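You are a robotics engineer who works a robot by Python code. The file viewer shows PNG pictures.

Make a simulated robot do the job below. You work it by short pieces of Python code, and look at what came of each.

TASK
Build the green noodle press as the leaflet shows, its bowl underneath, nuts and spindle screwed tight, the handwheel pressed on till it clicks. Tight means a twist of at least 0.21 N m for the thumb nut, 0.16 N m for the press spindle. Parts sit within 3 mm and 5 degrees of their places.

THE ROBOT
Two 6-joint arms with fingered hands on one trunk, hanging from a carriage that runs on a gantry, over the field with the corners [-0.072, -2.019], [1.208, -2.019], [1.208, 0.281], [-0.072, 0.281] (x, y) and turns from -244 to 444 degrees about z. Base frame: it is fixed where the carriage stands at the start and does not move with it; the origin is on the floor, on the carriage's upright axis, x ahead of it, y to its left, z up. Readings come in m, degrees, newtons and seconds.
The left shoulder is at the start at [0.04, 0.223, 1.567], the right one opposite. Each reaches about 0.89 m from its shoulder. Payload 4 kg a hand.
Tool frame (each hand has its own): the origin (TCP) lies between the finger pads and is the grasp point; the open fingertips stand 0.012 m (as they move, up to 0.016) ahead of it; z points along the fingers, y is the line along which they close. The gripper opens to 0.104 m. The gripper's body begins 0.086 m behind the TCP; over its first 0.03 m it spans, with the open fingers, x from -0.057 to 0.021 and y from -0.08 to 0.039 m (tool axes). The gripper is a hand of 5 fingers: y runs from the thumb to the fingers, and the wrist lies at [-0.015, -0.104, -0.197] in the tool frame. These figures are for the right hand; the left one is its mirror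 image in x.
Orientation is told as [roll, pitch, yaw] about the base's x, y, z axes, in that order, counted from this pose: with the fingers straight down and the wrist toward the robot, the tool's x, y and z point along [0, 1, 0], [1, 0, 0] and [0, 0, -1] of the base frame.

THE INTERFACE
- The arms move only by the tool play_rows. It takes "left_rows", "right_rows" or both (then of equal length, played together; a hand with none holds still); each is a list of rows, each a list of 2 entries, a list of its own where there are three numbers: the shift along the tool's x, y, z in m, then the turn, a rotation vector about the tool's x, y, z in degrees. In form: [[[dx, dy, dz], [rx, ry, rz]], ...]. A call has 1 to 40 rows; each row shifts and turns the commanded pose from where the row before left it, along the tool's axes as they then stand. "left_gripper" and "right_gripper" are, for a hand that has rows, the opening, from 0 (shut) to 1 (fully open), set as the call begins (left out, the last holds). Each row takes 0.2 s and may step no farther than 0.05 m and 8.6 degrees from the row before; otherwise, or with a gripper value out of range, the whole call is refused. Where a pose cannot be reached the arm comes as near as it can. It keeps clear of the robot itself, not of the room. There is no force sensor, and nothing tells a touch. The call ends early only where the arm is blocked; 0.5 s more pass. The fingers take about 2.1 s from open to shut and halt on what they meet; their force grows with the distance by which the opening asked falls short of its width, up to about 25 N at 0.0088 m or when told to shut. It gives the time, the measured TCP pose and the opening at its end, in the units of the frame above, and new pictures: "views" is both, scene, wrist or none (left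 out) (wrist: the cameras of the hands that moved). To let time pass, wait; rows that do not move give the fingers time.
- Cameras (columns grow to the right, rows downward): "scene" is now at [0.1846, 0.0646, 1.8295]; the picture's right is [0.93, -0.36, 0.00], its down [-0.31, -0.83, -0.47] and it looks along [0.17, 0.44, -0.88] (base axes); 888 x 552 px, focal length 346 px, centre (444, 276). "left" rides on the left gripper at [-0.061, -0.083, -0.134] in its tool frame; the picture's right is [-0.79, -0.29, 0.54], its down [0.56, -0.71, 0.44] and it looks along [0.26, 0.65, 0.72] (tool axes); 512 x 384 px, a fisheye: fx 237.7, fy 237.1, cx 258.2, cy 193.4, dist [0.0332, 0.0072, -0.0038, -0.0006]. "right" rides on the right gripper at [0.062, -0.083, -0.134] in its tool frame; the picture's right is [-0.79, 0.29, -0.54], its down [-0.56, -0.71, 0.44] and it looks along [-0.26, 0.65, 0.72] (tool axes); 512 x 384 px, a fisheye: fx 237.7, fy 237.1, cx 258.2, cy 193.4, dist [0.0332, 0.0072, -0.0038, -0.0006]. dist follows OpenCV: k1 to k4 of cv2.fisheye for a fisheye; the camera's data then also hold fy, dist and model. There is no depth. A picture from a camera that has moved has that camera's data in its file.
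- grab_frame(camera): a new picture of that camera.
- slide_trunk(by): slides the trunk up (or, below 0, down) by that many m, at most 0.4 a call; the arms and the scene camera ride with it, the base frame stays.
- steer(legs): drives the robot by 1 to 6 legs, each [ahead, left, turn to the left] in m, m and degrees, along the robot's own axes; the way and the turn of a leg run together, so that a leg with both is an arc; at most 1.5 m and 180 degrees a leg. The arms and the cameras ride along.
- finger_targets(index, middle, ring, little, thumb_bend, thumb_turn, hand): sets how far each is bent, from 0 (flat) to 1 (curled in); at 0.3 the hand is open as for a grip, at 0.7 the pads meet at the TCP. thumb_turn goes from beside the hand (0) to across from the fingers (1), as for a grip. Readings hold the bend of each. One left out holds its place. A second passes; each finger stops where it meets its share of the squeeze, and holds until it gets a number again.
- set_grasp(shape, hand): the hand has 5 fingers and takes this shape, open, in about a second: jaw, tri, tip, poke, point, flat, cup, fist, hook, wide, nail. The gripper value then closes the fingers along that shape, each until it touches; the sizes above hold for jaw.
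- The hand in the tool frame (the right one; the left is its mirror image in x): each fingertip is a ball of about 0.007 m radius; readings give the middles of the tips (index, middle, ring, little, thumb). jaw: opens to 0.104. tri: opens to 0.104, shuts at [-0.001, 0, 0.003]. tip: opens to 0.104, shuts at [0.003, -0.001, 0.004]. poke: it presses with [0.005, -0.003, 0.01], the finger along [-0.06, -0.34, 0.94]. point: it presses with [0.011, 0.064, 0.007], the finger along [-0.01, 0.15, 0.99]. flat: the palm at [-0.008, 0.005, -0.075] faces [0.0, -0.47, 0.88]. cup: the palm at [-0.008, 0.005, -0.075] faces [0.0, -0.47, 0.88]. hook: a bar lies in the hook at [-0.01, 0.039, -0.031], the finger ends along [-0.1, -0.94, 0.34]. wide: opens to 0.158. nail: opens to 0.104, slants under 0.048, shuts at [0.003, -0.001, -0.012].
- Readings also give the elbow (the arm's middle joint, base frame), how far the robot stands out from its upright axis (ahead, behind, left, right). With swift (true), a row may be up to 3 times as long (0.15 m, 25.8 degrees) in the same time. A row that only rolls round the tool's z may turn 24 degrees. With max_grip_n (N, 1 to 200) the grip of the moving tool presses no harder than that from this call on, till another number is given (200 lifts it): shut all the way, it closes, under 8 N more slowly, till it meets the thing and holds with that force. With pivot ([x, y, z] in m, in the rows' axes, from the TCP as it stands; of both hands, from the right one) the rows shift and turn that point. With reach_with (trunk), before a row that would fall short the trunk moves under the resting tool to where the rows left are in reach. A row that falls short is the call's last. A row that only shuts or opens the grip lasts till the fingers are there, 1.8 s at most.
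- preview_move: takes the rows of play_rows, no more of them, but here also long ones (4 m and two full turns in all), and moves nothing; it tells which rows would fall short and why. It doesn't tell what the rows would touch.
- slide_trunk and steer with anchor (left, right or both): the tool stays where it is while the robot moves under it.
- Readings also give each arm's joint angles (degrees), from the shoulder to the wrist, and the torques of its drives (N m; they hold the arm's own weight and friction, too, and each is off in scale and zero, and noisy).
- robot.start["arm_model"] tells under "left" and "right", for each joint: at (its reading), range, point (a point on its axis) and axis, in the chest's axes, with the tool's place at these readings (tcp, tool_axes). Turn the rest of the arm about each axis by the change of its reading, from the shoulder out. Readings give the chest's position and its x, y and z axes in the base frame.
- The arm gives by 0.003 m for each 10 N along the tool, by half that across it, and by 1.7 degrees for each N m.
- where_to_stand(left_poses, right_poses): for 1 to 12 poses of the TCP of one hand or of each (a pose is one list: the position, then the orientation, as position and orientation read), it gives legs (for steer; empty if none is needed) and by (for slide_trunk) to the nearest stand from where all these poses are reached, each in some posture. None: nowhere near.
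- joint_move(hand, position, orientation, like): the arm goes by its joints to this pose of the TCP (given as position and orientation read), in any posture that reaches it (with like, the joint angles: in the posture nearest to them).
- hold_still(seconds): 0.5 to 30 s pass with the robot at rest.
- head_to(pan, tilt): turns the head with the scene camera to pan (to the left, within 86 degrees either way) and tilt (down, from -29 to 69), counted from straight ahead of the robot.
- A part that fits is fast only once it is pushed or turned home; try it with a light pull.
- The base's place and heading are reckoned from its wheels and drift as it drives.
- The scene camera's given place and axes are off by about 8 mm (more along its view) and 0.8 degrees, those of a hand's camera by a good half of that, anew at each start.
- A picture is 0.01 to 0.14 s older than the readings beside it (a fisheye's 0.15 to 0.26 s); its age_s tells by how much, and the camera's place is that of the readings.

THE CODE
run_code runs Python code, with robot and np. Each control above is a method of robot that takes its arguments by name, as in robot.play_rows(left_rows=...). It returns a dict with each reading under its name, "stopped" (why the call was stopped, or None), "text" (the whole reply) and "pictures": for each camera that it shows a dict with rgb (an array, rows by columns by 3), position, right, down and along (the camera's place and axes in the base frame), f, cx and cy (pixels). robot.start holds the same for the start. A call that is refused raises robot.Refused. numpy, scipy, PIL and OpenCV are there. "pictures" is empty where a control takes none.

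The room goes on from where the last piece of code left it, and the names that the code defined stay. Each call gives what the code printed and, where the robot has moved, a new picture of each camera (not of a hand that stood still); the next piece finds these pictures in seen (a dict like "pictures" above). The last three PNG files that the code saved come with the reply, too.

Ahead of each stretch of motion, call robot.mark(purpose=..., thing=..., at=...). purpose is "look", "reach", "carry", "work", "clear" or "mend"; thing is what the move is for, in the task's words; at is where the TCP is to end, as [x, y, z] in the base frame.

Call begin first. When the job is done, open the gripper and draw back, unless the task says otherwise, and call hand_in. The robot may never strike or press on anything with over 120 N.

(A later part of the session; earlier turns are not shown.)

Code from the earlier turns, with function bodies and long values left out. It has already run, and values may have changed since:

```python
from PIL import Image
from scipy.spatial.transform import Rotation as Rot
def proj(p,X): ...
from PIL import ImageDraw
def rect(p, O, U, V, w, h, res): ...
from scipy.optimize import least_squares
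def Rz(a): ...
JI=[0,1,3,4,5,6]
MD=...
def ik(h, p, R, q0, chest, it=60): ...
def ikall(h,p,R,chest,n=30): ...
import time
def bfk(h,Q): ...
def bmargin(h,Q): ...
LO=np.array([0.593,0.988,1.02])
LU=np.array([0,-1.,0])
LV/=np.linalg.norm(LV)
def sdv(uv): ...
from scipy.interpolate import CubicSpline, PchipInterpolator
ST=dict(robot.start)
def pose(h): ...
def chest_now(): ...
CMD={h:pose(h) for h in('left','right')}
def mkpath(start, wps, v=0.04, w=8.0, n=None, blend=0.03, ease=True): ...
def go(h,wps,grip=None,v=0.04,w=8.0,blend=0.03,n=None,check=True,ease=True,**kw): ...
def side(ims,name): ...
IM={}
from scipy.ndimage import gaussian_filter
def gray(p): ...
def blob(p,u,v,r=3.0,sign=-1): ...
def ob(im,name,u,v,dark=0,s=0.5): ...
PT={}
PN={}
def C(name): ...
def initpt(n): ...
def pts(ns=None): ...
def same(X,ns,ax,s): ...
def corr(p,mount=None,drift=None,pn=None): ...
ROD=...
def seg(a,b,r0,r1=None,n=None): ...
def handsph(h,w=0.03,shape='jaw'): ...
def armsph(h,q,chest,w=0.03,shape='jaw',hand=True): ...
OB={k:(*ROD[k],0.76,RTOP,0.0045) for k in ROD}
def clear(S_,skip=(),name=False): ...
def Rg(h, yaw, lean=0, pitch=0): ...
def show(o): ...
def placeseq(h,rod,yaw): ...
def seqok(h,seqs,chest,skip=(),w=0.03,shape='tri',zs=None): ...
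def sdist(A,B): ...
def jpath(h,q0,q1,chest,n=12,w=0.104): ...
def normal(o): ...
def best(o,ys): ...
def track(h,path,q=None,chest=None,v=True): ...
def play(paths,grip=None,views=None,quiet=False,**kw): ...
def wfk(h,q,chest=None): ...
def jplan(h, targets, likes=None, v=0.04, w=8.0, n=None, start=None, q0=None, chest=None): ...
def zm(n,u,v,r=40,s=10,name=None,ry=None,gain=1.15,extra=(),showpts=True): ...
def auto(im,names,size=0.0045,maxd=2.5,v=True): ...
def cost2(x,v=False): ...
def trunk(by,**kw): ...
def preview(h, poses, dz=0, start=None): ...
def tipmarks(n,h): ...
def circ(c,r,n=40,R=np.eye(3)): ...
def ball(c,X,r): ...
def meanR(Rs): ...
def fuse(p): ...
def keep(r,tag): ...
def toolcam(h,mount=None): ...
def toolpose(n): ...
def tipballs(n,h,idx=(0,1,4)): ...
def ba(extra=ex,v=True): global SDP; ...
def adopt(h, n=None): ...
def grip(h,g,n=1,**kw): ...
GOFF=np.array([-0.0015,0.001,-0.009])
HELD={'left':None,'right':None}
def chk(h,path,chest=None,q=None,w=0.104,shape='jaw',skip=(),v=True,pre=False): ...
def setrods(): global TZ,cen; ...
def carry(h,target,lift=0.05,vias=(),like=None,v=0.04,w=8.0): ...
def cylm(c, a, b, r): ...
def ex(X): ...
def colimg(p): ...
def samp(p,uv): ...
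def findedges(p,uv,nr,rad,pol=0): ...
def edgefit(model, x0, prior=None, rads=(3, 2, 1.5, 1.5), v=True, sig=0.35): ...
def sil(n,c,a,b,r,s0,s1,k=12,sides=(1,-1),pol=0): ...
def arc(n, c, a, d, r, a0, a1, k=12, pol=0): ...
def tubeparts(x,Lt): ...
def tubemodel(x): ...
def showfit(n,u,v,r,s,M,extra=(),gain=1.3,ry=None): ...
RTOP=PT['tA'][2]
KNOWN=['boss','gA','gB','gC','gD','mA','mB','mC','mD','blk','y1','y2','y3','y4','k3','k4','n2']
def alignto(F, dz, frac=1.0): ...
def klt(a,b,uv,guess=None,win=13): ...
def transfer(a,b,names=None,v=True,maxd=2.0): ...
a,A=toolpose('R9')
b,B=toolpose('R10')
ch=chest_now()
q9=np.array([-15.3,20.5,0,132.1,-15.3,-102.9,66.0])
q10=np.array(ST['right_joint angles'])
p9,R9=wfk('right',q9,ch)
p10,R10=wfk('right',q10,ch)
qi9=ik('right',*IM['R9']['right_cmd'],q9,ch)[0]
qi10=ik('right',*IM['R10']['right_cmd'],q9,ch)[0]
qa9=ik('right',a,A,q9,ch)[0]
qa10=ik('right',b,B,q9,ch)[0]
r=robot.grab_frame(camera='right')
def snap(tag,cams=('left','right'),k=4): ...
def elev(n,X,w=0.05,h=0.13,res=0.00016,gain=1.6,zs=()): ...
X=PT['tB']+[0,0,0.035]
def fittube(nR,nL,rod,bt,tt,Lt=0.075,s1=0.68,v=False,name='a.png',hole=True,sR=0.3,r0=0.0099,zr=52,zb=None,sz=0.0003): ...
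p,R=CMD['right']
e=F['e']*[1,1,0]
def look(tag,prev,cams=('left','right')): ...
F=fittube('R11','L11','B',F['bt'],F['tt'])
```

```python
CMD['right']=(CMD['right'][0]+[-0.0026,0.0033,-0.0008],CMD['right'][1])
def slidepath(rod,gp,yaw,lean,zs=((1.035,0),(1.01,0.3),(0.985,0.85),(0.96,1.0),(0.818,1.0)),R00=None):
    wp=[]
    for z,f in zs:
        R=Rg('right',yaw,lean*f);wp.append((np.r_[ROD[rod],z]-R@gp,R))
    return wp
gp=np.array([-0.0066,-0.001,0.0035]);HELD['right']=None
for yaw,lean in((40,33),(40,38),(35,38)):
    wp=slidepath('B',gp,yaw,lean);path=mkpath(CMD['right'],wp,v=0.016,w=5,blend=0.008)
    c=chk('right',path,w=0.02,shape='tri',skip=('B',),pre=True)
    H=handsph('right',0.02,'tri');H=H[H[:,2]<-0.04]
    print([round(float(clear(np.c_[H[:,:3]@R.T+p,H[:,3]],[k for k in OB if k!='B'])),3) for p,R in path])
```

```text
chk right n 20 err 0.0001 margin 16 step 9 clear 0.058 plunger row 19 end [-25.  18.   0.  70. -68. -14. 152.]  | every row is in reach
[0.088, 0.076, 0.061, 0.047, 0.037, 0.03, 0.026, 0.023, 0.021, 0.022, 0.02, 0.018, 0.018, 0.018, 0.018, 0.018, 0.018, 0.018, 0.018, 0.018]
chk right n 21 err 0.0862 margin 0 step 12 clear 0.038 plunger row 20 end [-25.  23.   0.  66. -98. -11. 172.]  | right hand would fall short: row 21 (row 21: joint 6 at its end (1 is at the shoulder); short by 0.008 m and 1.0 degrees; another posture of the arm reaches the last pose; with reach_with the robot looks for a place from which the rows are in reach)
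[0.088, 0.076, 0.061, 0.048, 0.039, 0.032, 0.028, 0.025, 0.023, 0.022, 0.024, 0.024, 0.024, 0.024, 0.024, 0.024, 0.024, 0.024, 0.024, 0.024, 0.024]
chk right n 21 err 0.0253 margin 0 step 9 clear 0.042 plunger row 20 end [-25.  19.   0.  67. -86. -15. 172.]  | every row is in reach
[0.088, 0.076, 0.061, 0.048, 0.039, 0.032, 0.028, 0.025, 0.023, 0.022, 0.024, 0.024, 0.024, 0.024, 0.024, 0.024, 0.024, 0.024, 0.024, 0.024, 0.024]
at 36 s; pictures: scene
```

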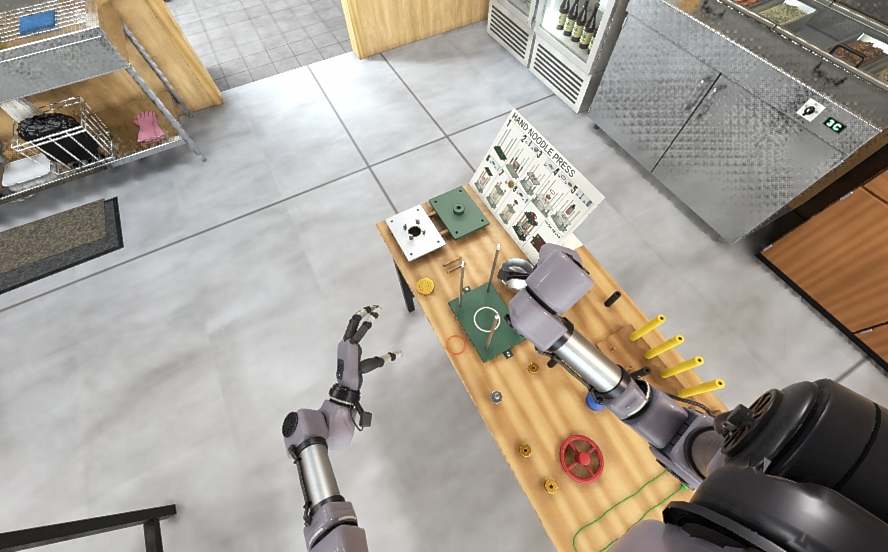

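```python
wp=slidepath('B',gp,40,33);path=mkpath(CMD['right'],wp[:-1],v=0.014,w=5,blend=0.008)
play({'right':path},max_grip_n=5);snap('12');print(ST['right_fingertips'],ST['right_joint torques'])
side([zm('R12',255,235,70,6,showpts=False),elev('L12',np.r_[ROD['B'],0.96],w=0.12,h=0.2,res=0.00024)],'a.png')
```

```text
right [0.2667 0.4463 0.9668] [32.7, 0.2, 40.2] err mm [-0.   1.6  0.3] deg 0.41 w 0.01 q [-37.9, 25.2, 0.0, 109.3, -24.6, -37.7, 112.1]
[[0.0054, 0.0078, 0.0046], [-0.0104, 0.0124, 0.004], [-0.0269, -0.0063, -0.0619], [-0.0429, -0.0085, -0.0667], [-0.0002, -0.0171, 0.0032]] [-1.61, 6.89, 0.1, 7.11, -1.08, 0.57, 0.37]
at 39 s; pictures: scene, right, a.png
```

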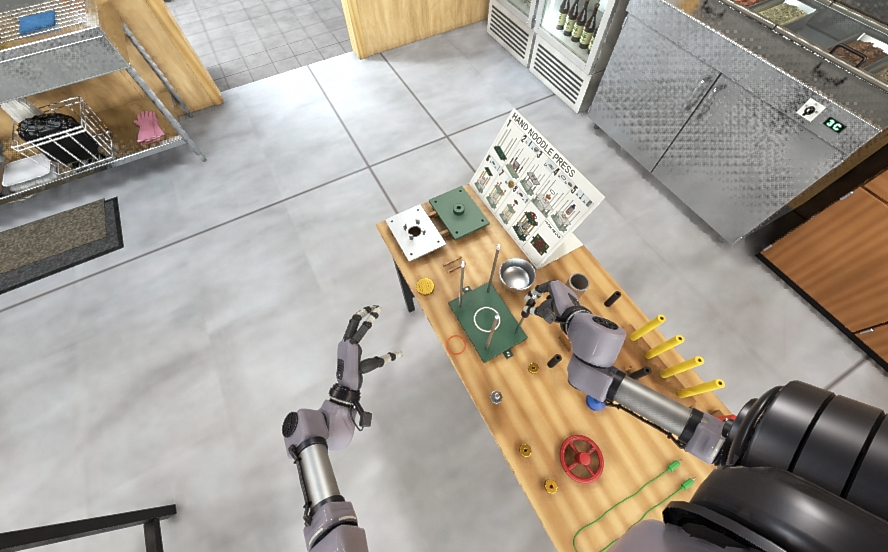

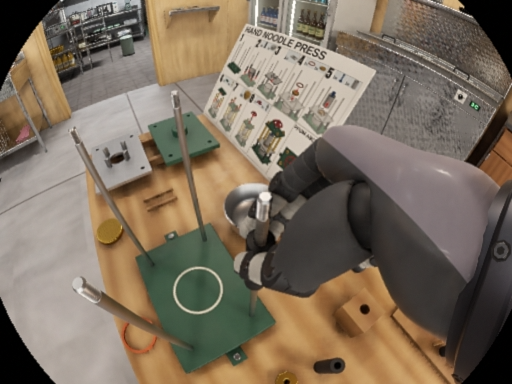

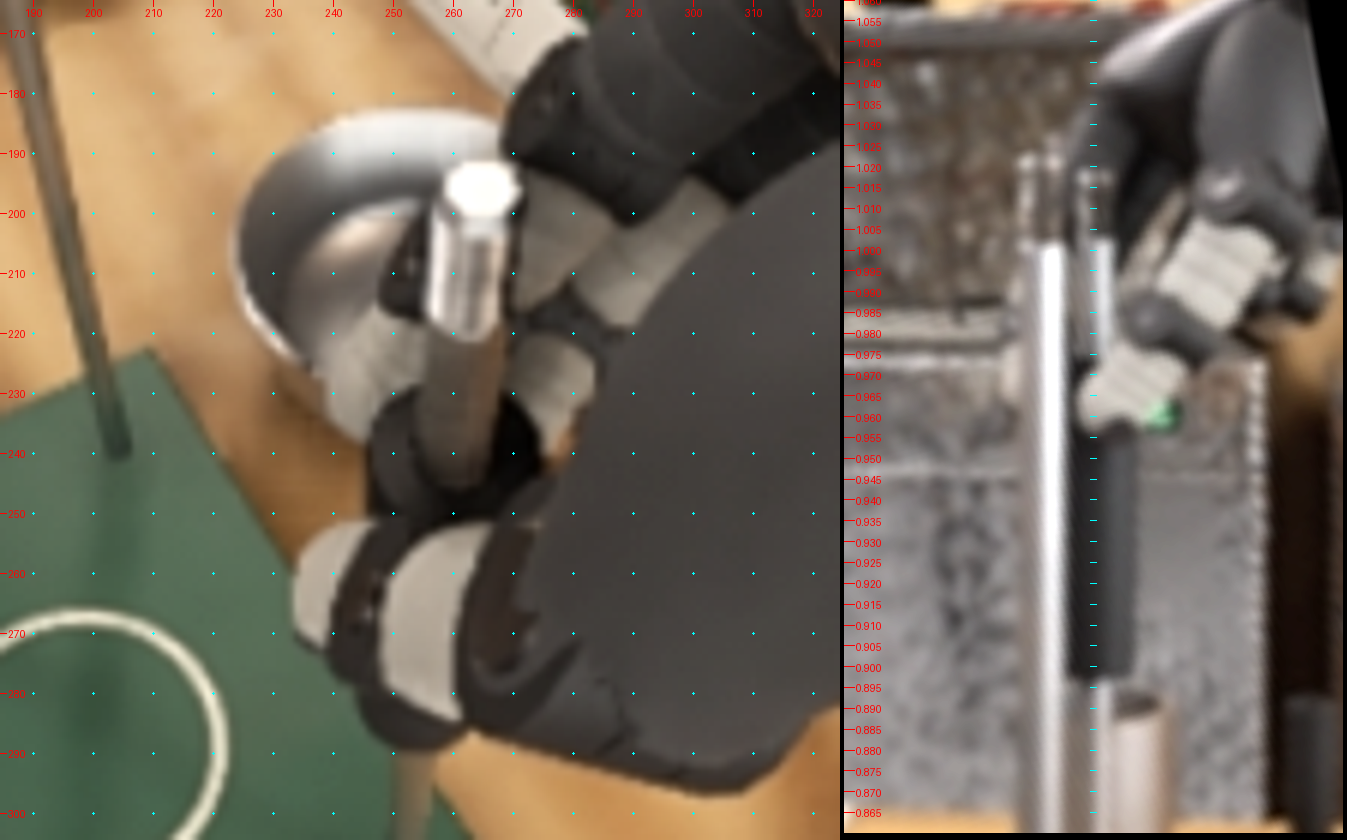

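```python
auto('R12',['blk','k4','n2','boss','mB','gB','gA'],maxd=3)
ob('R12','tB',264.7,196,0,0.5);ob('R12','bD',210,222.3);ob('R12','rD',204,239.3,0,0.7)
R=Rg('right',40,33);go('right',[(np.r_[ROD['B'],0.8145]-R@gp,R)],v=0.025)
snap('13',('right',));
robot.mark(purpose='clear',thing='black spacer',at=(CMD['right'][0]-0.04*R[:,2]).tolist())
grip('right',0.4)
OB['sB']=(*ROD['B'],0.75,0.825,0.01)
ba(ex);
p,R=CMD['right'];tg=(PT['k4']+[0,0,0.022],Rg('right',90))
up=(p-0.04*R[:,2]+0.012*Rz(-50)[:,0],R)
path=mkpath(CMD['right'],[up]+jplan('right',[(tg[0]+[0,0,0.03],Rg('right',85,3)),tg],start=up,v=0.01,w=2),blend=0.015)
c=chk('right',path[2:],w=0.043,shape='tri',pre=True);print(c['Q'].round())
zm('R12',130,230,110,6,'a.png',ry=140)
```

```text
R12 blk(-1.7,0.9) k4(-1.9,0.6) boss MISS mB(-1.1,-0.6) gB(-0.9,-0.6) gA(-1.1,-0.7)
right [0.2672 0.4441 0.823 ] [32.7, 0.1, 40.2] err mm [ 0.5 -0.6  2. ] deg 0.37 w 0.0107 q [-24.7, 18.3, 0.0, 69.2, -68.1, -13.7, 151.3]
w 0.0406 tips [[0.008, 0.0288, 0.0036], [-0.01, 0.0278, 0.0038], [-0.0258, -0.007, -0.0559], [-0.0424, -0.01, -0.0621], [-0.0003, -0.0288, 0.0041]] bend [0.54, 0.54, 0.95, 0.96, 0.54, 1.0] t 42.6
cost 97.8 nobs 295
scene [ 6.3  3.3 16.3] [-0.06 -0.43  0.62] sd [2.3 2.1 1.2] [0.11 0.12 0.08]
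left [-3.2  5.  -0.6] [-0.19  0.18  0.09] sd [0.9 1.  0.8] [0.09 0.1  0.07]
right [0.2 0.5 2.6] [-0.21  0.94 -0.24] sd [0.5 0.5 0.7] [0.05 0.05 0.05]
drift {0: [-0.92, -0.1, -0.08], 1: [1.11, 1.2, -0.14], 2: [0.0, 0.0, 0.0]}
chk right n 9 err 0.0001 margin 19 step 18 clear 0.016 k4 row 8 end [-43.  23.   0.  93. -12. -16.  45.]  | every row is in reach
[[-37.  23.   0.  85. -52. -17. 133.]
 [-40.  25.   0.  89. -45. -18. 121.]
 [-43.  25.   0.  93. -38. -18. 108.]
 [-45.  26.   0.  95. -31. -19.  96.]
 [-46.  27.   0.  97. -25. -19.  83.]
 [-47.  27.   0.  98. -20. -19.  72.]
 [-47.  27.   0.  99. -16. -19.  60.]
 [-45.  25.   0.  96. -13. -18.  50.]
 [-43.  23.   0.  93. -12. -16.  45.]]
at 43 s; pictures: scene, right, a.png
```

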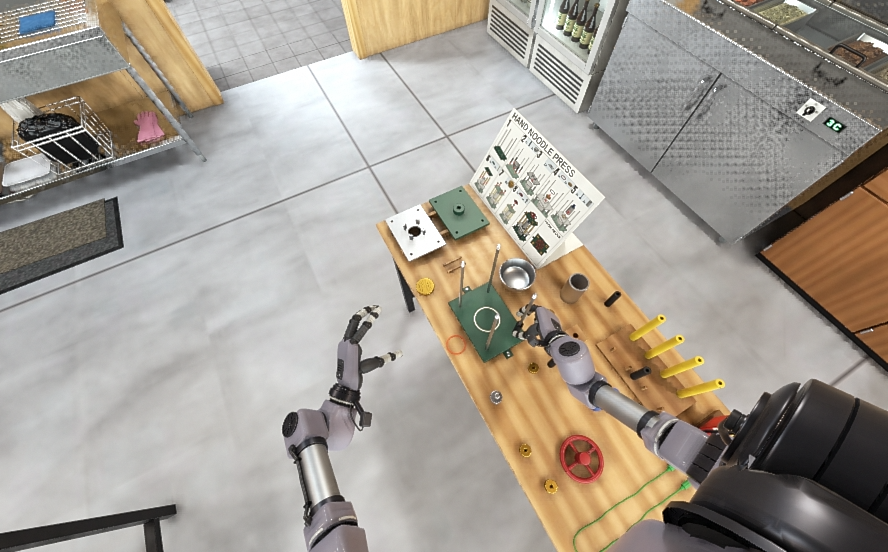

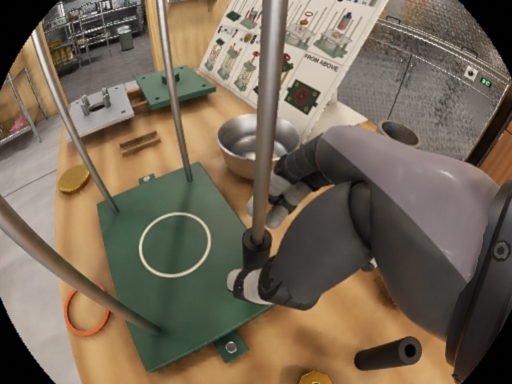

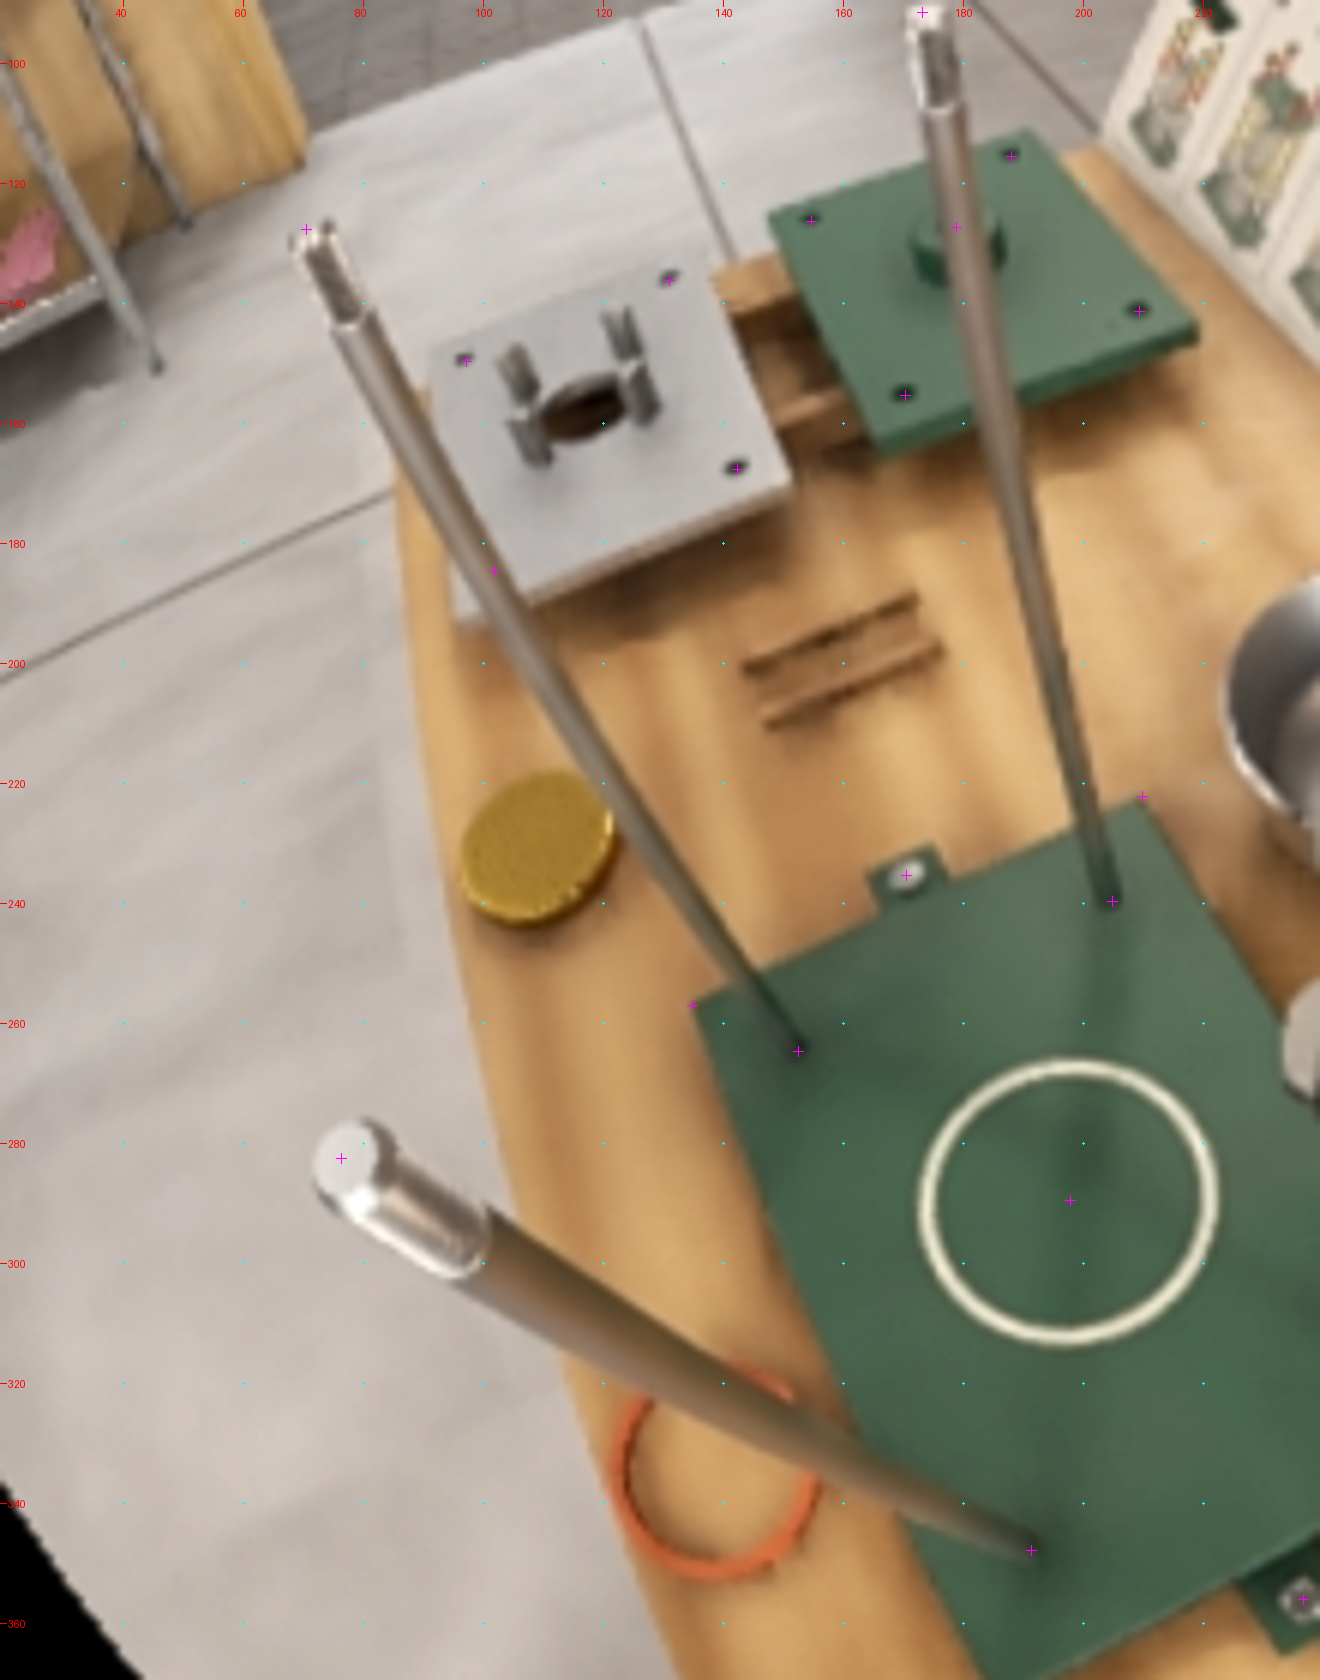

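```python
for n,u,v,s in [('tA',77.7,282.5,0.5),('tC',71.7,129,0.6),('tD',173.7,92.5,0.7),('bC',134.7,256.5,0.5),('ringc',197.4,289.7,0.5),('sL',170.5,235.2,0.5),('rC',152.3,264.3,0.7),('rA',191.3,347.6,0.7)]: ob('R12',n,u,v,0,s)
auto('R12',['mC','mD','gC','gD'],v=False);auto('R13',['k4'],maxd=4);ba(ex,v=False);setrods()
def soft(path,start):
    # finer last steps
    a,A=path[-2] if len(path)>1 else start;b,B=path[-1]
    if np.linalg.norm(b-a)<0.004: return path
    r=Rot.from_matrix(A.T@B).as_rotvec();return list(path[:-1])+[(a+(b-a)*0.78,A@Rot.from_rotvec(r*0.78).as_matrix()),(b,B)]
def go(h,wps,grip=None,v=0.04,w=8.0,blend=0.03,n=None,check=True,ease=True,**kw):
    path=soft(mkpath(CMD[h],wps,v,w,n=n,blend=blend,ease=ease),CMD[h])
    if check:
        Q,E=track(h,path,v=False)
        if E.max()>0.003:
            track(h,path);raise RuntimeError('unreachable row %d'%E.argmax())
    return play({h:path},{h:grip},**kw)
def gpose(X,R,off): return (np.asarray(X)-R@np.asarray(off),R)
Rk=Rg('right',90);tg=gpose(PT['k4']+[0,0,0.028],Rk,GOFF)
path=soft(mkpath(CMD['right'],[up]+jplan('right',[(tg[0]+[0,0,0.03],Rg('right',85,3)),tg],start=up,v=0.01,w=2),blend=0.015),CMD['right'])
c=chk('right',path[2:],w=0.043,shape='tri');assert c['ok'] and c['cl']>0.008
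robot.mark(purpose='reach',thing='black spacer',at=(PT['k4']-[0,0,0.009]).tolist())
play({'right':path});snap('14',('right',))
def where(n,name,size=0.0045,maxd=5,others=()):
    auto(n,[name]+list(others),size,maxd);ba(ex,v=False);p,R=toolpose(n);print(name,'in tool',R.T@(PT[name]-p),'tool-cmd',((p-CMD[IM[n]['cam']][0])*1e3).round(1));return p,R
where('R14','k4',others=['n2'])
zm('R14',150,230,150,4.5,'a.png',ry=130,extra=tipballs('R14','right'))
```

```text
R13 k4(3.0,1.1)
chk right n 10 err 0.0001 margin 19 step 18 clear 0.014 k4 row 9 end [-43.  23.   0.  92. -12. -16.  45.] 
right [0.3038 0.3131 0.8353] [0.0, 0.7, 90.2] err mm [-0.9 -3.2  0.9] deg 0.73 w 0.0409 q [-43.2, 23.3, 0.0, 93.4, -10.0, -17.0, 43.2]
R14 k4(1.0,0.6) n2(1.3,0.5)
k4 in tool [-0.0023  0.0037  0.0211] tool-cmd [-0.5 -2.3  2. ]
at 45 s; pictures: scene, right, a.png
```

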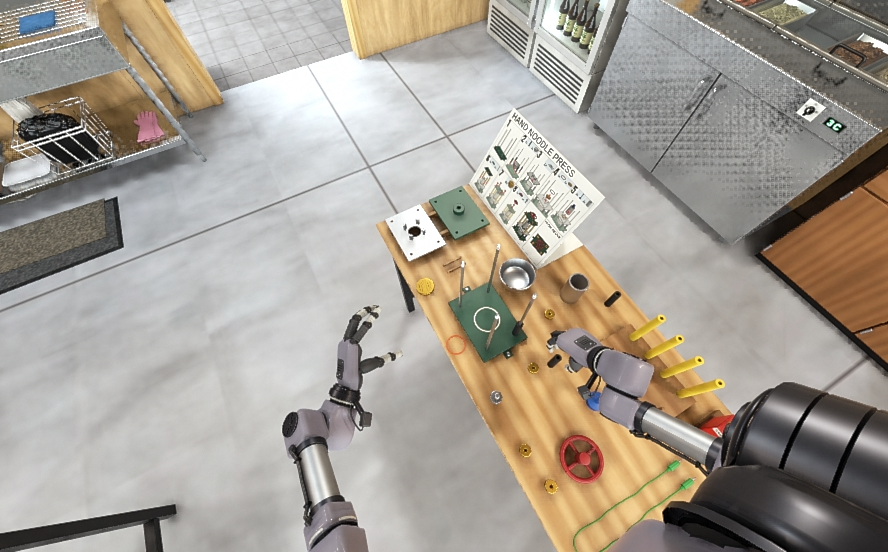

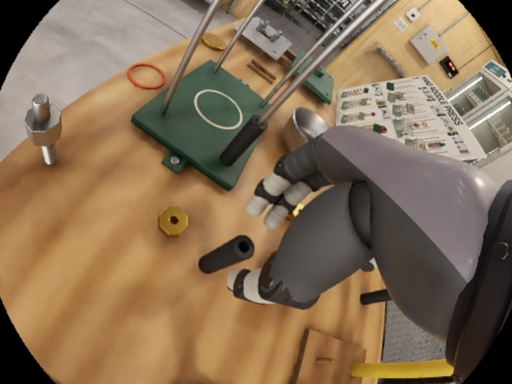

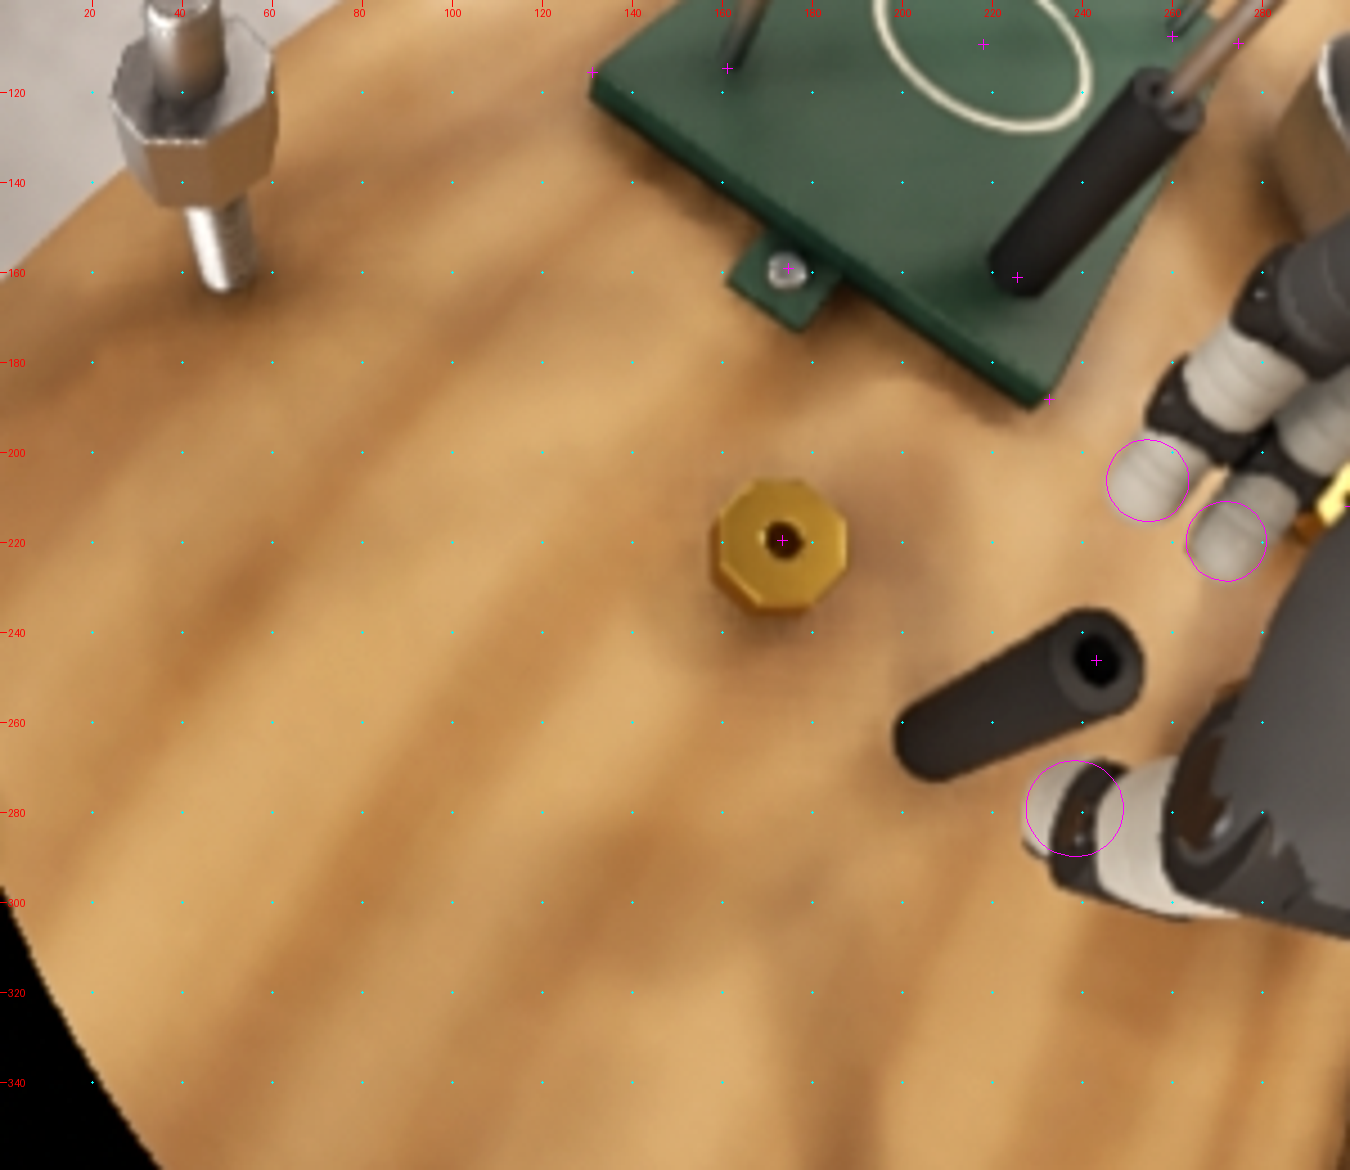

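```python
LOG=[]
_play=play
def play(paths,grip=None,views=None,quiet=False,**kw):
    st={h:CMD[h] for h in paths}
    r=_play(paths,grip,views,quiet,**kw)
    for h in paths: LOG.append(dict(h=h,start=st[h],path=list(paths[h]),pose=pose(h),q=np.array(ST[h+'_joint angles']),chest=chest_now(),tq=np.array(ST[h+'_joint torques'])))
    return r
for n,u,v in [('bA',130.7,115.2),('bB',232.3,187.8),('sR',174.3,159.3)]: ob('R14',n,u,v)
ba(ex,v=False)
def rel(h,n,target):
    # commanded pose that brings the tool, as fitted in picture n, to target
    p,R=toolpose(n);c,Cc=CMD[h];return (c+(target[0]-p),target[1]@R.T@Cc)
g=rel('right','R14',gpose(PT['k4'],Rk,[-0.002,0.0005,-0.009]))
go('right',[(g[0]+[0,0,0.016],g[1]),g],v=0.012,blend=0.005)
grip('right',0.0,max_grip_n=8)
snap('15',('right',));del OB['k4'];HELD['right']=seg((-0.003,0,-0.009),(-0.003,0,0.058),0.011)
tg=gpose(np.r_[ROD['D'],RTOP+0.012],Rg('right',88),[-0.003,0,0.067])
path=soft(carry('right',tg,0.06,[(np.array([0.335,0.40,0.97]),Rg('right',88)),(np.array([0.325,0.52,1.09]),Rg('right',88))]),CMD['right'])
c=chk('right',path,w=0.02,shape='tri',pre=True);print(np.array([p for p,R in path]).round(3).tolist())
zm('R15',240,250,70,9,'a.png',extra=tipballs('R15','right'),showpts=False)
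```

```text
right [0.3051 0.3177 0.8047] [0.0, -0.5, 90.1] err mm [ 0.3 -1.4  0.3] deg 0.25 w 0.0409 q [-38.8, 20.5, 0.0, 84.3, -13.9, -11.0, 44.2]
w 0.0102 tips [[0.0062, 0.0103, 0.0036], [-0.01, 0.0112, 0.0039], [-0.0262, -0.0064, -0.0569], [-0.0416, -0.0104, -0.0632], [0.0003, -0.0176, 0.003]] bend [0.67, 0.67, 0.96, 0.97, 0.63, 1.0] t 48.4
Traceback (most recent call last):
  File "code53", line 19, in <module>
    path=soft(carry('right',tg,0.06,[(np.array([0.335,0.40,0.97]),Rg('right',88)),(np.array([0.325,0.52,1.09]),Rg('right',88))]),CMD['right'])
              ~~~~~^^^^^^^^^^^^^^^^^^^^^^^^^^^^^^^^^^^^^^^^^^^^^^^^^^^^^^^^^^^^^^^^^^^^^^^^^^^^^^^^^^^^^^^^^^^^^^^^^^^^^^^^^^^^^
  File "code41", line 26, in carry
    rest=jplan(h,list(vias)+[target],([None]*len(vias)+[like]),v=0.01,w=2,start=up)
  File "code26", line 9, in jplan
    q,e=ik(h,p,R,likes[i] if likes and likes[i] is not None else q,chest,100);assert e<1e-3,('target',i,e,q);Q.append(q)
                                                                                     ^^^^^^
AssertionError: ('target', 1, np.float64(0.04232893864052021), array([-37.8038,  74.4115,   0.    , 120.9605,  23.3503, -43.7782,  66.1658]))
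at 48 s; pictures: scene, right
```

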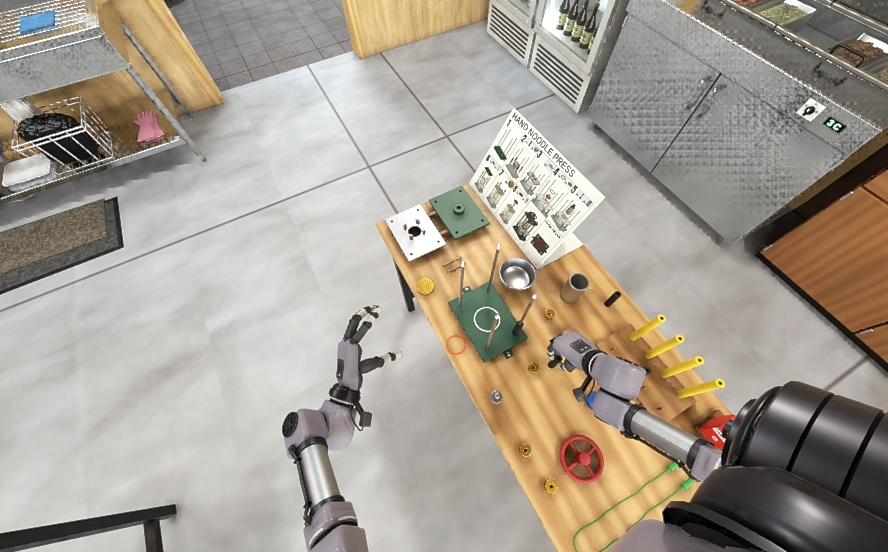

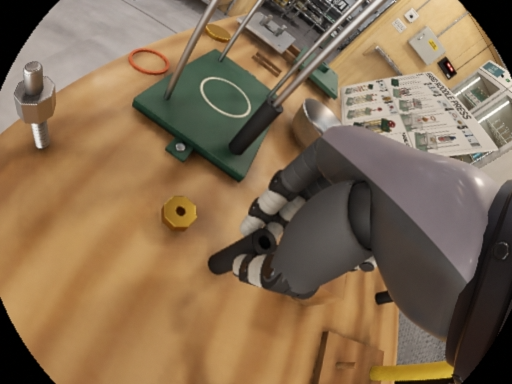

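```python
def bclear(Sx,ks):
    O=np.array([OB[k] for k in ks]);X=Sx[...,None,:]
    dr=np.hypot(X[...,0]-O[:,0],X[...,1]-O[:,1])-O[:,4];dz=np.maximum(X[...,2]-O[:,3],O[:,2]-X[...,2])
    d=(np.hypot(np.maximum(dr,0),np.maximum(dz,0))+np.minimum(np.maximum(dr,dz),0)-X[...,3]).min(-1)
    a=Sx[...,:3]-LO;uu=np.clip(a@LU,0,0.4);vv=np.clip(a@LV,-0.01,0.3)
    return np.minimum(d,np.linalg.norm(a-uu[...,None]*LU-vv[...,None]*LV,axis=-1)-Sx[...,3]-0.005).min(-1)
def bsph(h,Q,chest,H):
    a,B,pts,axs=bfk(h,Q);u,w_=axs[:,3],axs[:,4];d=pts[:,4]-pts[:,3];uw=(u*w_).sum(1)
    t=((d*u).sum(1)-uw*(d*w_).sum(1))/(1-uw**2);I=pts[:,3]+u*t[:,None]
    def sg(A,B_,r,n): s=np.linspace(0,1,n)[None,:,None];X=A[:,None]+(B_-A)[:,None]*s;return np.concatenate([X,np.full(X.shape[:2]+(1,),r)],2)
    Hs=np.concatenate([np.einsum('nij,kj->nki',B,H[:,:3])+a[:,None],np.tile(H[None,:,3:],(len(Q),1,1))],2)
    Sx=np.concatenate([sg(pts[:,2],pts[:,3],0.05,3),sg(pts[:,3],I,0.042,7),sg(I,pts[:,4],0.044,3),Hs],1)
    Cz=Rz(chest[3]);Sx[...,:3]=Sx[...,:3]@Cz.T+np.array(chest[:3])
    Jt=np.concatenate([np.cross(axs,a[:,None]-pts),0.3*axs],2)
    return Sx,a@Cz.T+np.array(chest[:3]),Cz@B,np.linalg.det(Jt)
def plan(h,start,target,q0=None,like=None,w=0.03,shape='tri',want=0.03,up=0.0,skip=(),chest=None,nc=2,v=True,tries=3):
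    chest=np.array(chest_now() if chest is None else chest)
    qa,e=ik(h,*start,ST[h+'_joint angles'] if q0 is None else q0,chest,100);assert e<1e-3,'start'
    qb,e=ik(h,*target,qa if like is None else like,chest,150)
    if e>1e-3:
        c=[q for q in ikall(h,*target,chest,20) if np.sign(q[5])==np.sign(qa[5])];assert c,'target';qb=min(c,key=lambda q:np.abs(q-qa).sum())
    H=handsph(h,w,shape)[::2]
    if HELD[h] is not None: H=np.vstack([H,HELD[h]])
    ks=[k for k in OB if k not in skip and not k.startswith(('sign','bell')) or k in('bell0','bell1','sign0')]
    s=np.linspace(0,1,24);kn=np.linspace(0,1,nc+2);Bm=CubicSpline(kn,np.eye(nc+2),bc_type='natural')(s);rg=MD[h]['rg']
    lin=qa+(qb-qa)*kn[:,None];a0=start[1].T@[0,0,1];a1=target[1].T@[0,0,1]
    Sx,_,_,dt=bsph(h,np.array([qa,qb]),chest,H);ce=bclear(Sx,ks);need=np.minimum(want,np.minimum(ce[0]+0.25*s,ce[1]+0.25*(1-s)));sg_=np.sign(dt[0]);dmin=min(0.7*np.abs(dt).min(),6e-4)
    if dt[0]*dt[1]<0: print('WARNING postures on two sides of a singularity',qa.round(),qb.round())
    def QQ(x): K=lin.copy();K[1:-1][:,JI]+=x.reshape(nc,6);return Bm@K
    def f(x):
        Q=QQ(x);Sx,p,R,dt=bsph(h,Q,chest,H);cl=bclear(Sx,ks)
        av=a0+(a1-a0)*s[:,None];tilt=np.einsum('nij,nj->ni',R,av)[:,:2]
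        return np.r_[np.diff(p,axis=0).ravel()*10,np.diff(Q,axis=0)[:,JI].ravel()/60,np.maximum(0,need-cl)*200,np.maximum(0,5-bmargin(h,Q))/2,np.maximum(0,dmin-sg_*dt)/dmin*3,tilt.ravel()*(up+0.3),np.maximum(0,-9-Q[:,1])/4]
    best=None;rs=np.random.RandomState(0)
    for t in range(tries):
        r=least_squares(f,rs.randn(nc*6)*(8 if t else 0),diff_step=None,max_nfev=25,x_scale=10)
        if best is None or r.cost<best.cost: best=r
        if (need-bclear(bsph(h,QQ(best.x),chest,H)[0],ks)).max()<0.004: break
    Q=QQ(best.x);Sx,p,R,dt=bsph(h,Q,chest,H)
    return [(a,b) for a,b in zip(p[1:-1],R[1:-1])]+[(np.array(target[0],float),target[1])]
def move(h,target,lift=None,pre=None,w=0.03,shape='tri',v=0.04,wv=8.0,mincl=0.006,grip=None,run=True,skip=(),skipchk=(),**kw):
    # lift: vector to leave by; pre: offset from which the target is entered
    p,R=CMD[h];a=(p+np.array(lift),R) if lift is not None else (p,R)
    b=(target[0]+np.array(pre),target[1]) if pre is not None else target
    wps=([a] if lift is not None else [])+plan(h,a,b,w=w,shape=shape,skip=skip,**kw)+([target] if pre is not None else [])
    bl=min([0.02]+[np.linalg.norm(x)/2 for x in(lift,pre) if x is not None])
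    path=soft(mkpath(CMD[h],wps,v,wv,blend=bl),CMD[h])
    c=chk(h,path,w=w,shape=shape,pre=True,skip=tuple(skip)+tuple(skipchk))
    if not(c['ok'] and c['cl']>mincl and c['step']<30): print(np.array([p for p,R in path]).round(3).tolist());raise RuntimeError('path not good')
    if run: play({h:path},{h:grip})
    return path
t=time.time();path=move('right',tg,lift=[0,0,0.04],w=0.02,up=1,run=False);print(time.time()-t,np.array([p for p,R in path]).round(3).tolist())
```

```text
chk right n 15 err 0.0001 margin 22 step 9 clear 0.029 B row 5 end [ -3.  40.   0. 114.  22. -74.  32.] held 0.010 D row 14 | every row is in reach
0.8310258388519287 [[0.305, 0.319, 0.82], [0.309, 0.33, 0.846], [0.319, 0.364, 0.86], [0.325, 0.397, 0.877], [0.327, 0.427, 0.9], [0.325, 0.455, 0.926], [0.32, 0.48, 0.954], [0.314, 0.501, 0.984], [0.306, 0.519, 1.017], [0.298, 0.534, 1.051], [0.289, 0.545, 1.086], [0.281, 0.561, 1.119], [0.272, 0.585, 1.109], [0.267, 0.591, 1.1], [0.266, 0.593, 1.098]]
at 48 s; pictures: scene
```

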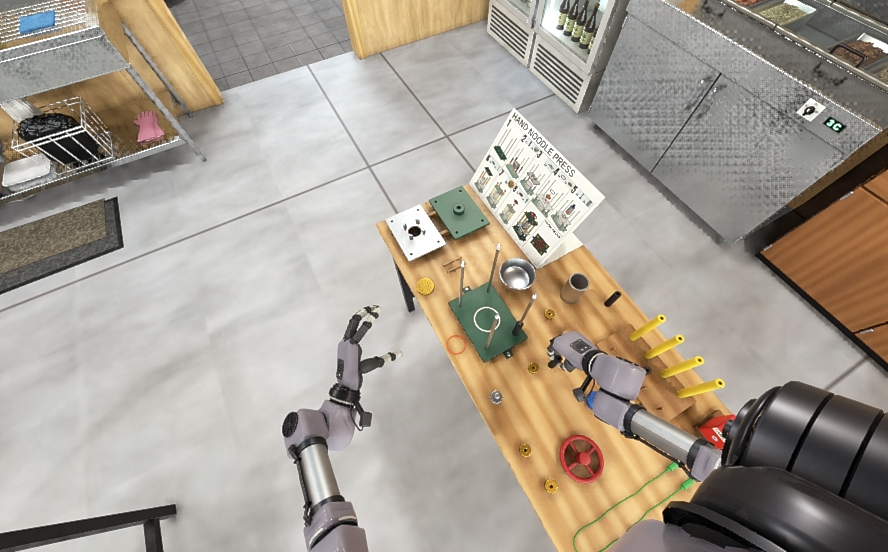

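```python
robot.mark(purpose='carry',thing='black spacer',at=[*ROD['D'],0.82])
tg=gpose(np.r_[ROD['D'],RTOP+0.008],Rg('right',88),[-0.003,0,0.066])
move('right',tg,lift=[0,0,0.04],pre=[0,0,0.012],w=0.02,up=1,mincl=0.003)
snap('16');transfer('L11','L16',v=False)
def visible(n,names,margin=8):
    c=C(n);o=[]
    for k in names:
        uv=proj(c,PT[k]);uv2=np.array([511-uv[0]+4,uv[1]]) if c['cam']=='right' else uv
        if sdv(uv2[None])[0]>margin: o.append(k)
    return o
auto('R16',visible('R16',[k for k in KNOWN if k!='k4']),maxd=3);ba(ex,v=False)
F=fittube('R16','L16','D',[-0.003,0,0.065],[-0.003,-0.001,-0.010],sz=0.001)
zm('R16',160,280,150,4.5,'b.png',ry=104)
```

```text
chk right n 16 err 0.0001 margin 21 step 9 clear 0.030 B row 5 end [ -3.  39.   0. 114.  22. -73.  31.] held 0.005 D row 15 | every row is in reach
right [0.2662 0.5921 1.0914] [-0.3, 0.4, 87.9] err mm [ 0.5 -0.7 -1.1] deg 0.51 w 0.011 q [-2.8, 39.1, 0.0, 113.4, 22.1, -73.6, 30.7]
R16 boss(0.2,0.6) gA(0.5,0.6) gB MISS gC(-0.0,0.8) mA(0.3,1.0) mB(0.4,0.8) mC(0.2,1.0) mD(0.2,0.7)
bottom-tip [ 0.33 -2.76  9.02] rod-BA [ 0.21 -0.17] in tool [-0.0035 -0.0019  0.0649] [-0.0031 -0.0004 -0.0101] tilt [-0.39  1.51]
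at 52 s; pictures: scene, right, a.png, b.png
```

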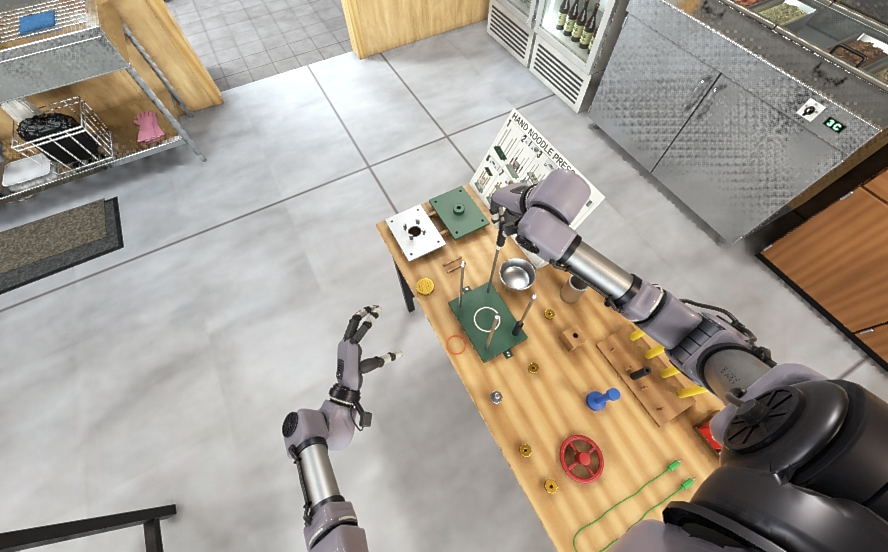

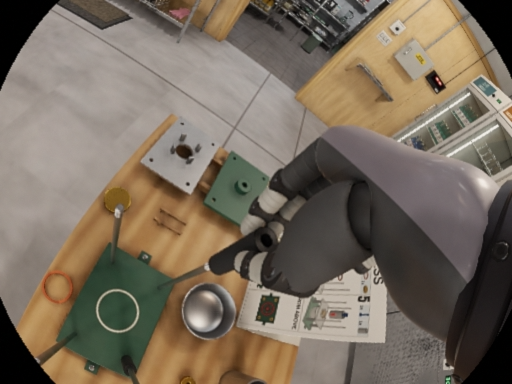

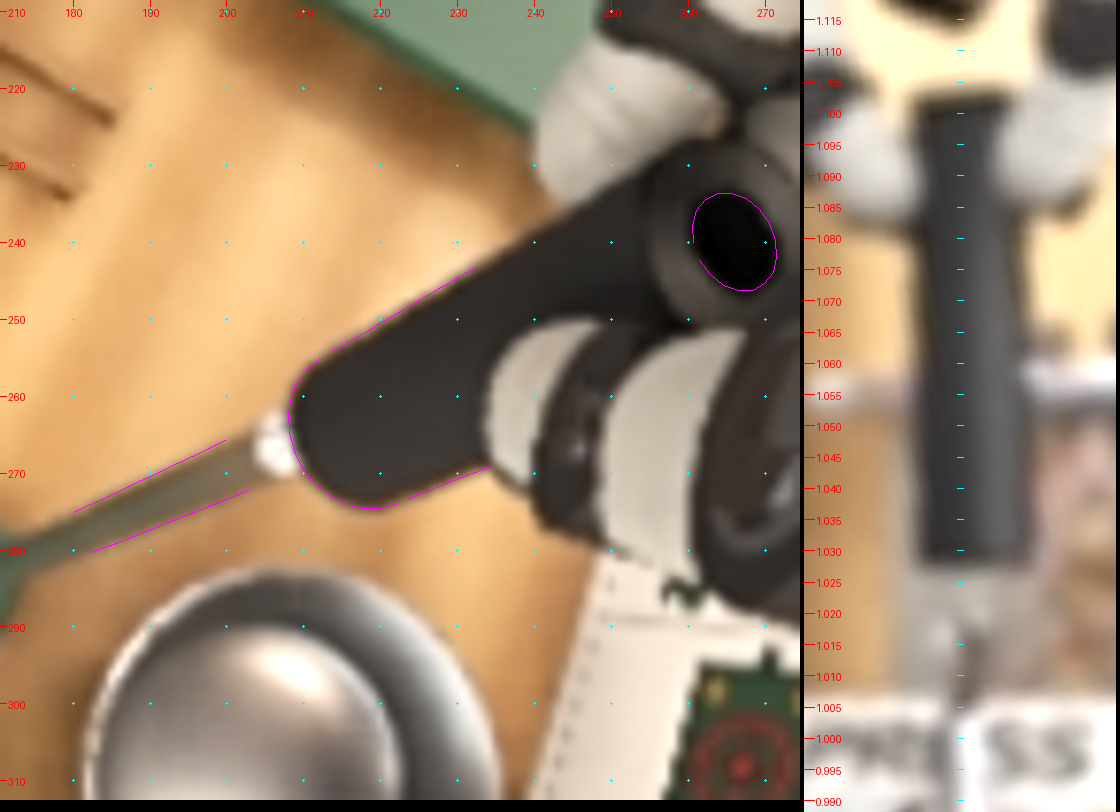

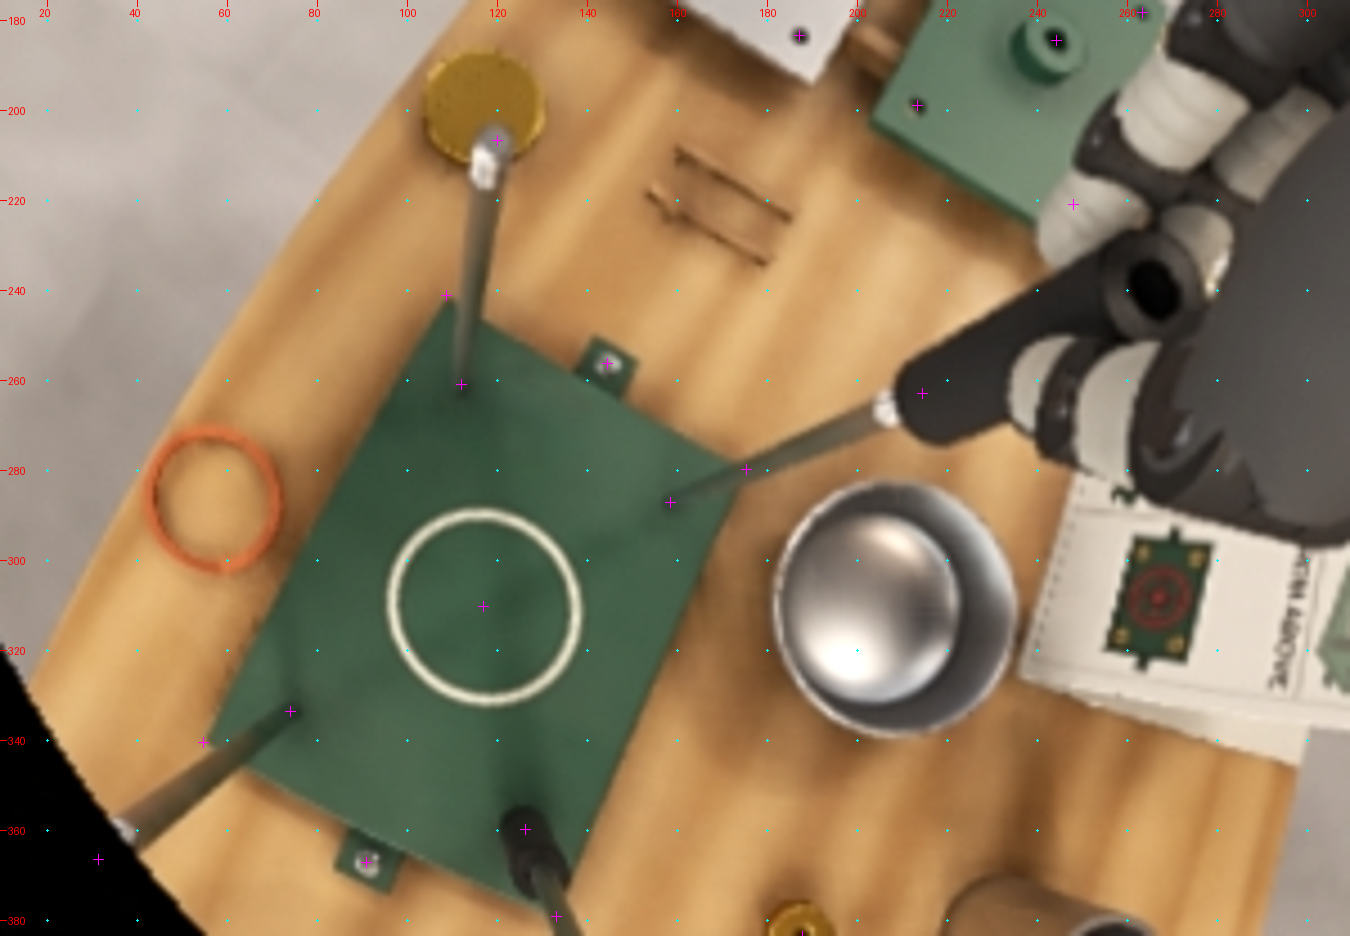

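```python
for n,u,v,s in [('tC',119,207.3,0.5),('bC',109,241,0.5),('ringc',117,310.2,0.4),('sL',144.6,256.4,0.5),('sR',91,367.3,0.5),('bA',55.3,340.3,0.5),('bD',175.3,279.5,0.6)]: ob('R16',n,u,v,0,s)
ba(ex,v=False)
F=fittube('R16','L16','D',F['bt'],F['tt'])
def step(h,d,n=3,**kw):
    p,R=CMD[h];d=np.array(d,float);lat=d*[1,1,0]
    fr={1:[1],2:[0.7,1],3:[0.45,0.85,1],4:[0.3,0.65,0.9,1]}[n]
    return play({h:[(p+lat*min(1,f*1.6)+[0,0,d[2]*f],R) for f in fr]},**kw)
step('right',-F['e']+[0,0,0.0025],2)
look('17','16');F=fittube('R17','L17','D',F['bt'],F['tt'])
def insert(e,depth=0.007):
    p,R=CMD['right'];l=-e*[1,1,0];d=e[2]+depth
    rows=([(p+l,R)] if np.linalg.norm(l)>0.0007 else [])+[(p+l-[0,0,d*f],R) for f in(0.3,0.65,1)]
    play({'right':rows})
assert np.hypot(*F['e'][:2])<0.004
insert(F['e']);look('18','17');F=fittube('R18','L18','D',F['bt'],F['tt'],name='b.png')
```

```text
bottom-tip [ 0.49 -2.58  9.13] rod-BA [ 0.2  -0.16] in tool [-0.0035 -0.0019  0.0648] [-0.0032 -0.0004 -0.0101] tilt [-0.36  1.56]
right [0.2644 0.5955 1.0845] [-0.3, 0.4, 87.9] err mm [-0.8  0.1 -1.4] deg 0.51 w 0.011 q [-2.1, 37.5, 0.0, 111.9, 21.2, -73.1, 29.4]
bottom-tip [-0.49  0.66  2.61] rod-BA [ 0.16 -0.14] in tool [-0.0036 -0.0017  0.0649] [-0.0033 -0.0003 -0.0101] tilt [-0.46  1.43]
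right [0.2655 0.595  1.0782] [-0.3, 0.4, 87.9] err mm [-0.2  0.3  1.9] deg 0.51 w 0.011 q [-2.5, 36.8, 0.0, 110.9, 20.6, -71.9, 28.9]
bottom-tip [-0.25 -0.12 -5.41] rod-BA [ 0.12 -0.11] in tool [-0.0027 -0.0019  0.0649] [-0.0034 -0.0002 -0.0101] tilt [0.3  1.63]
at 54 s; pictures: scene, right, a.png, b.png
```

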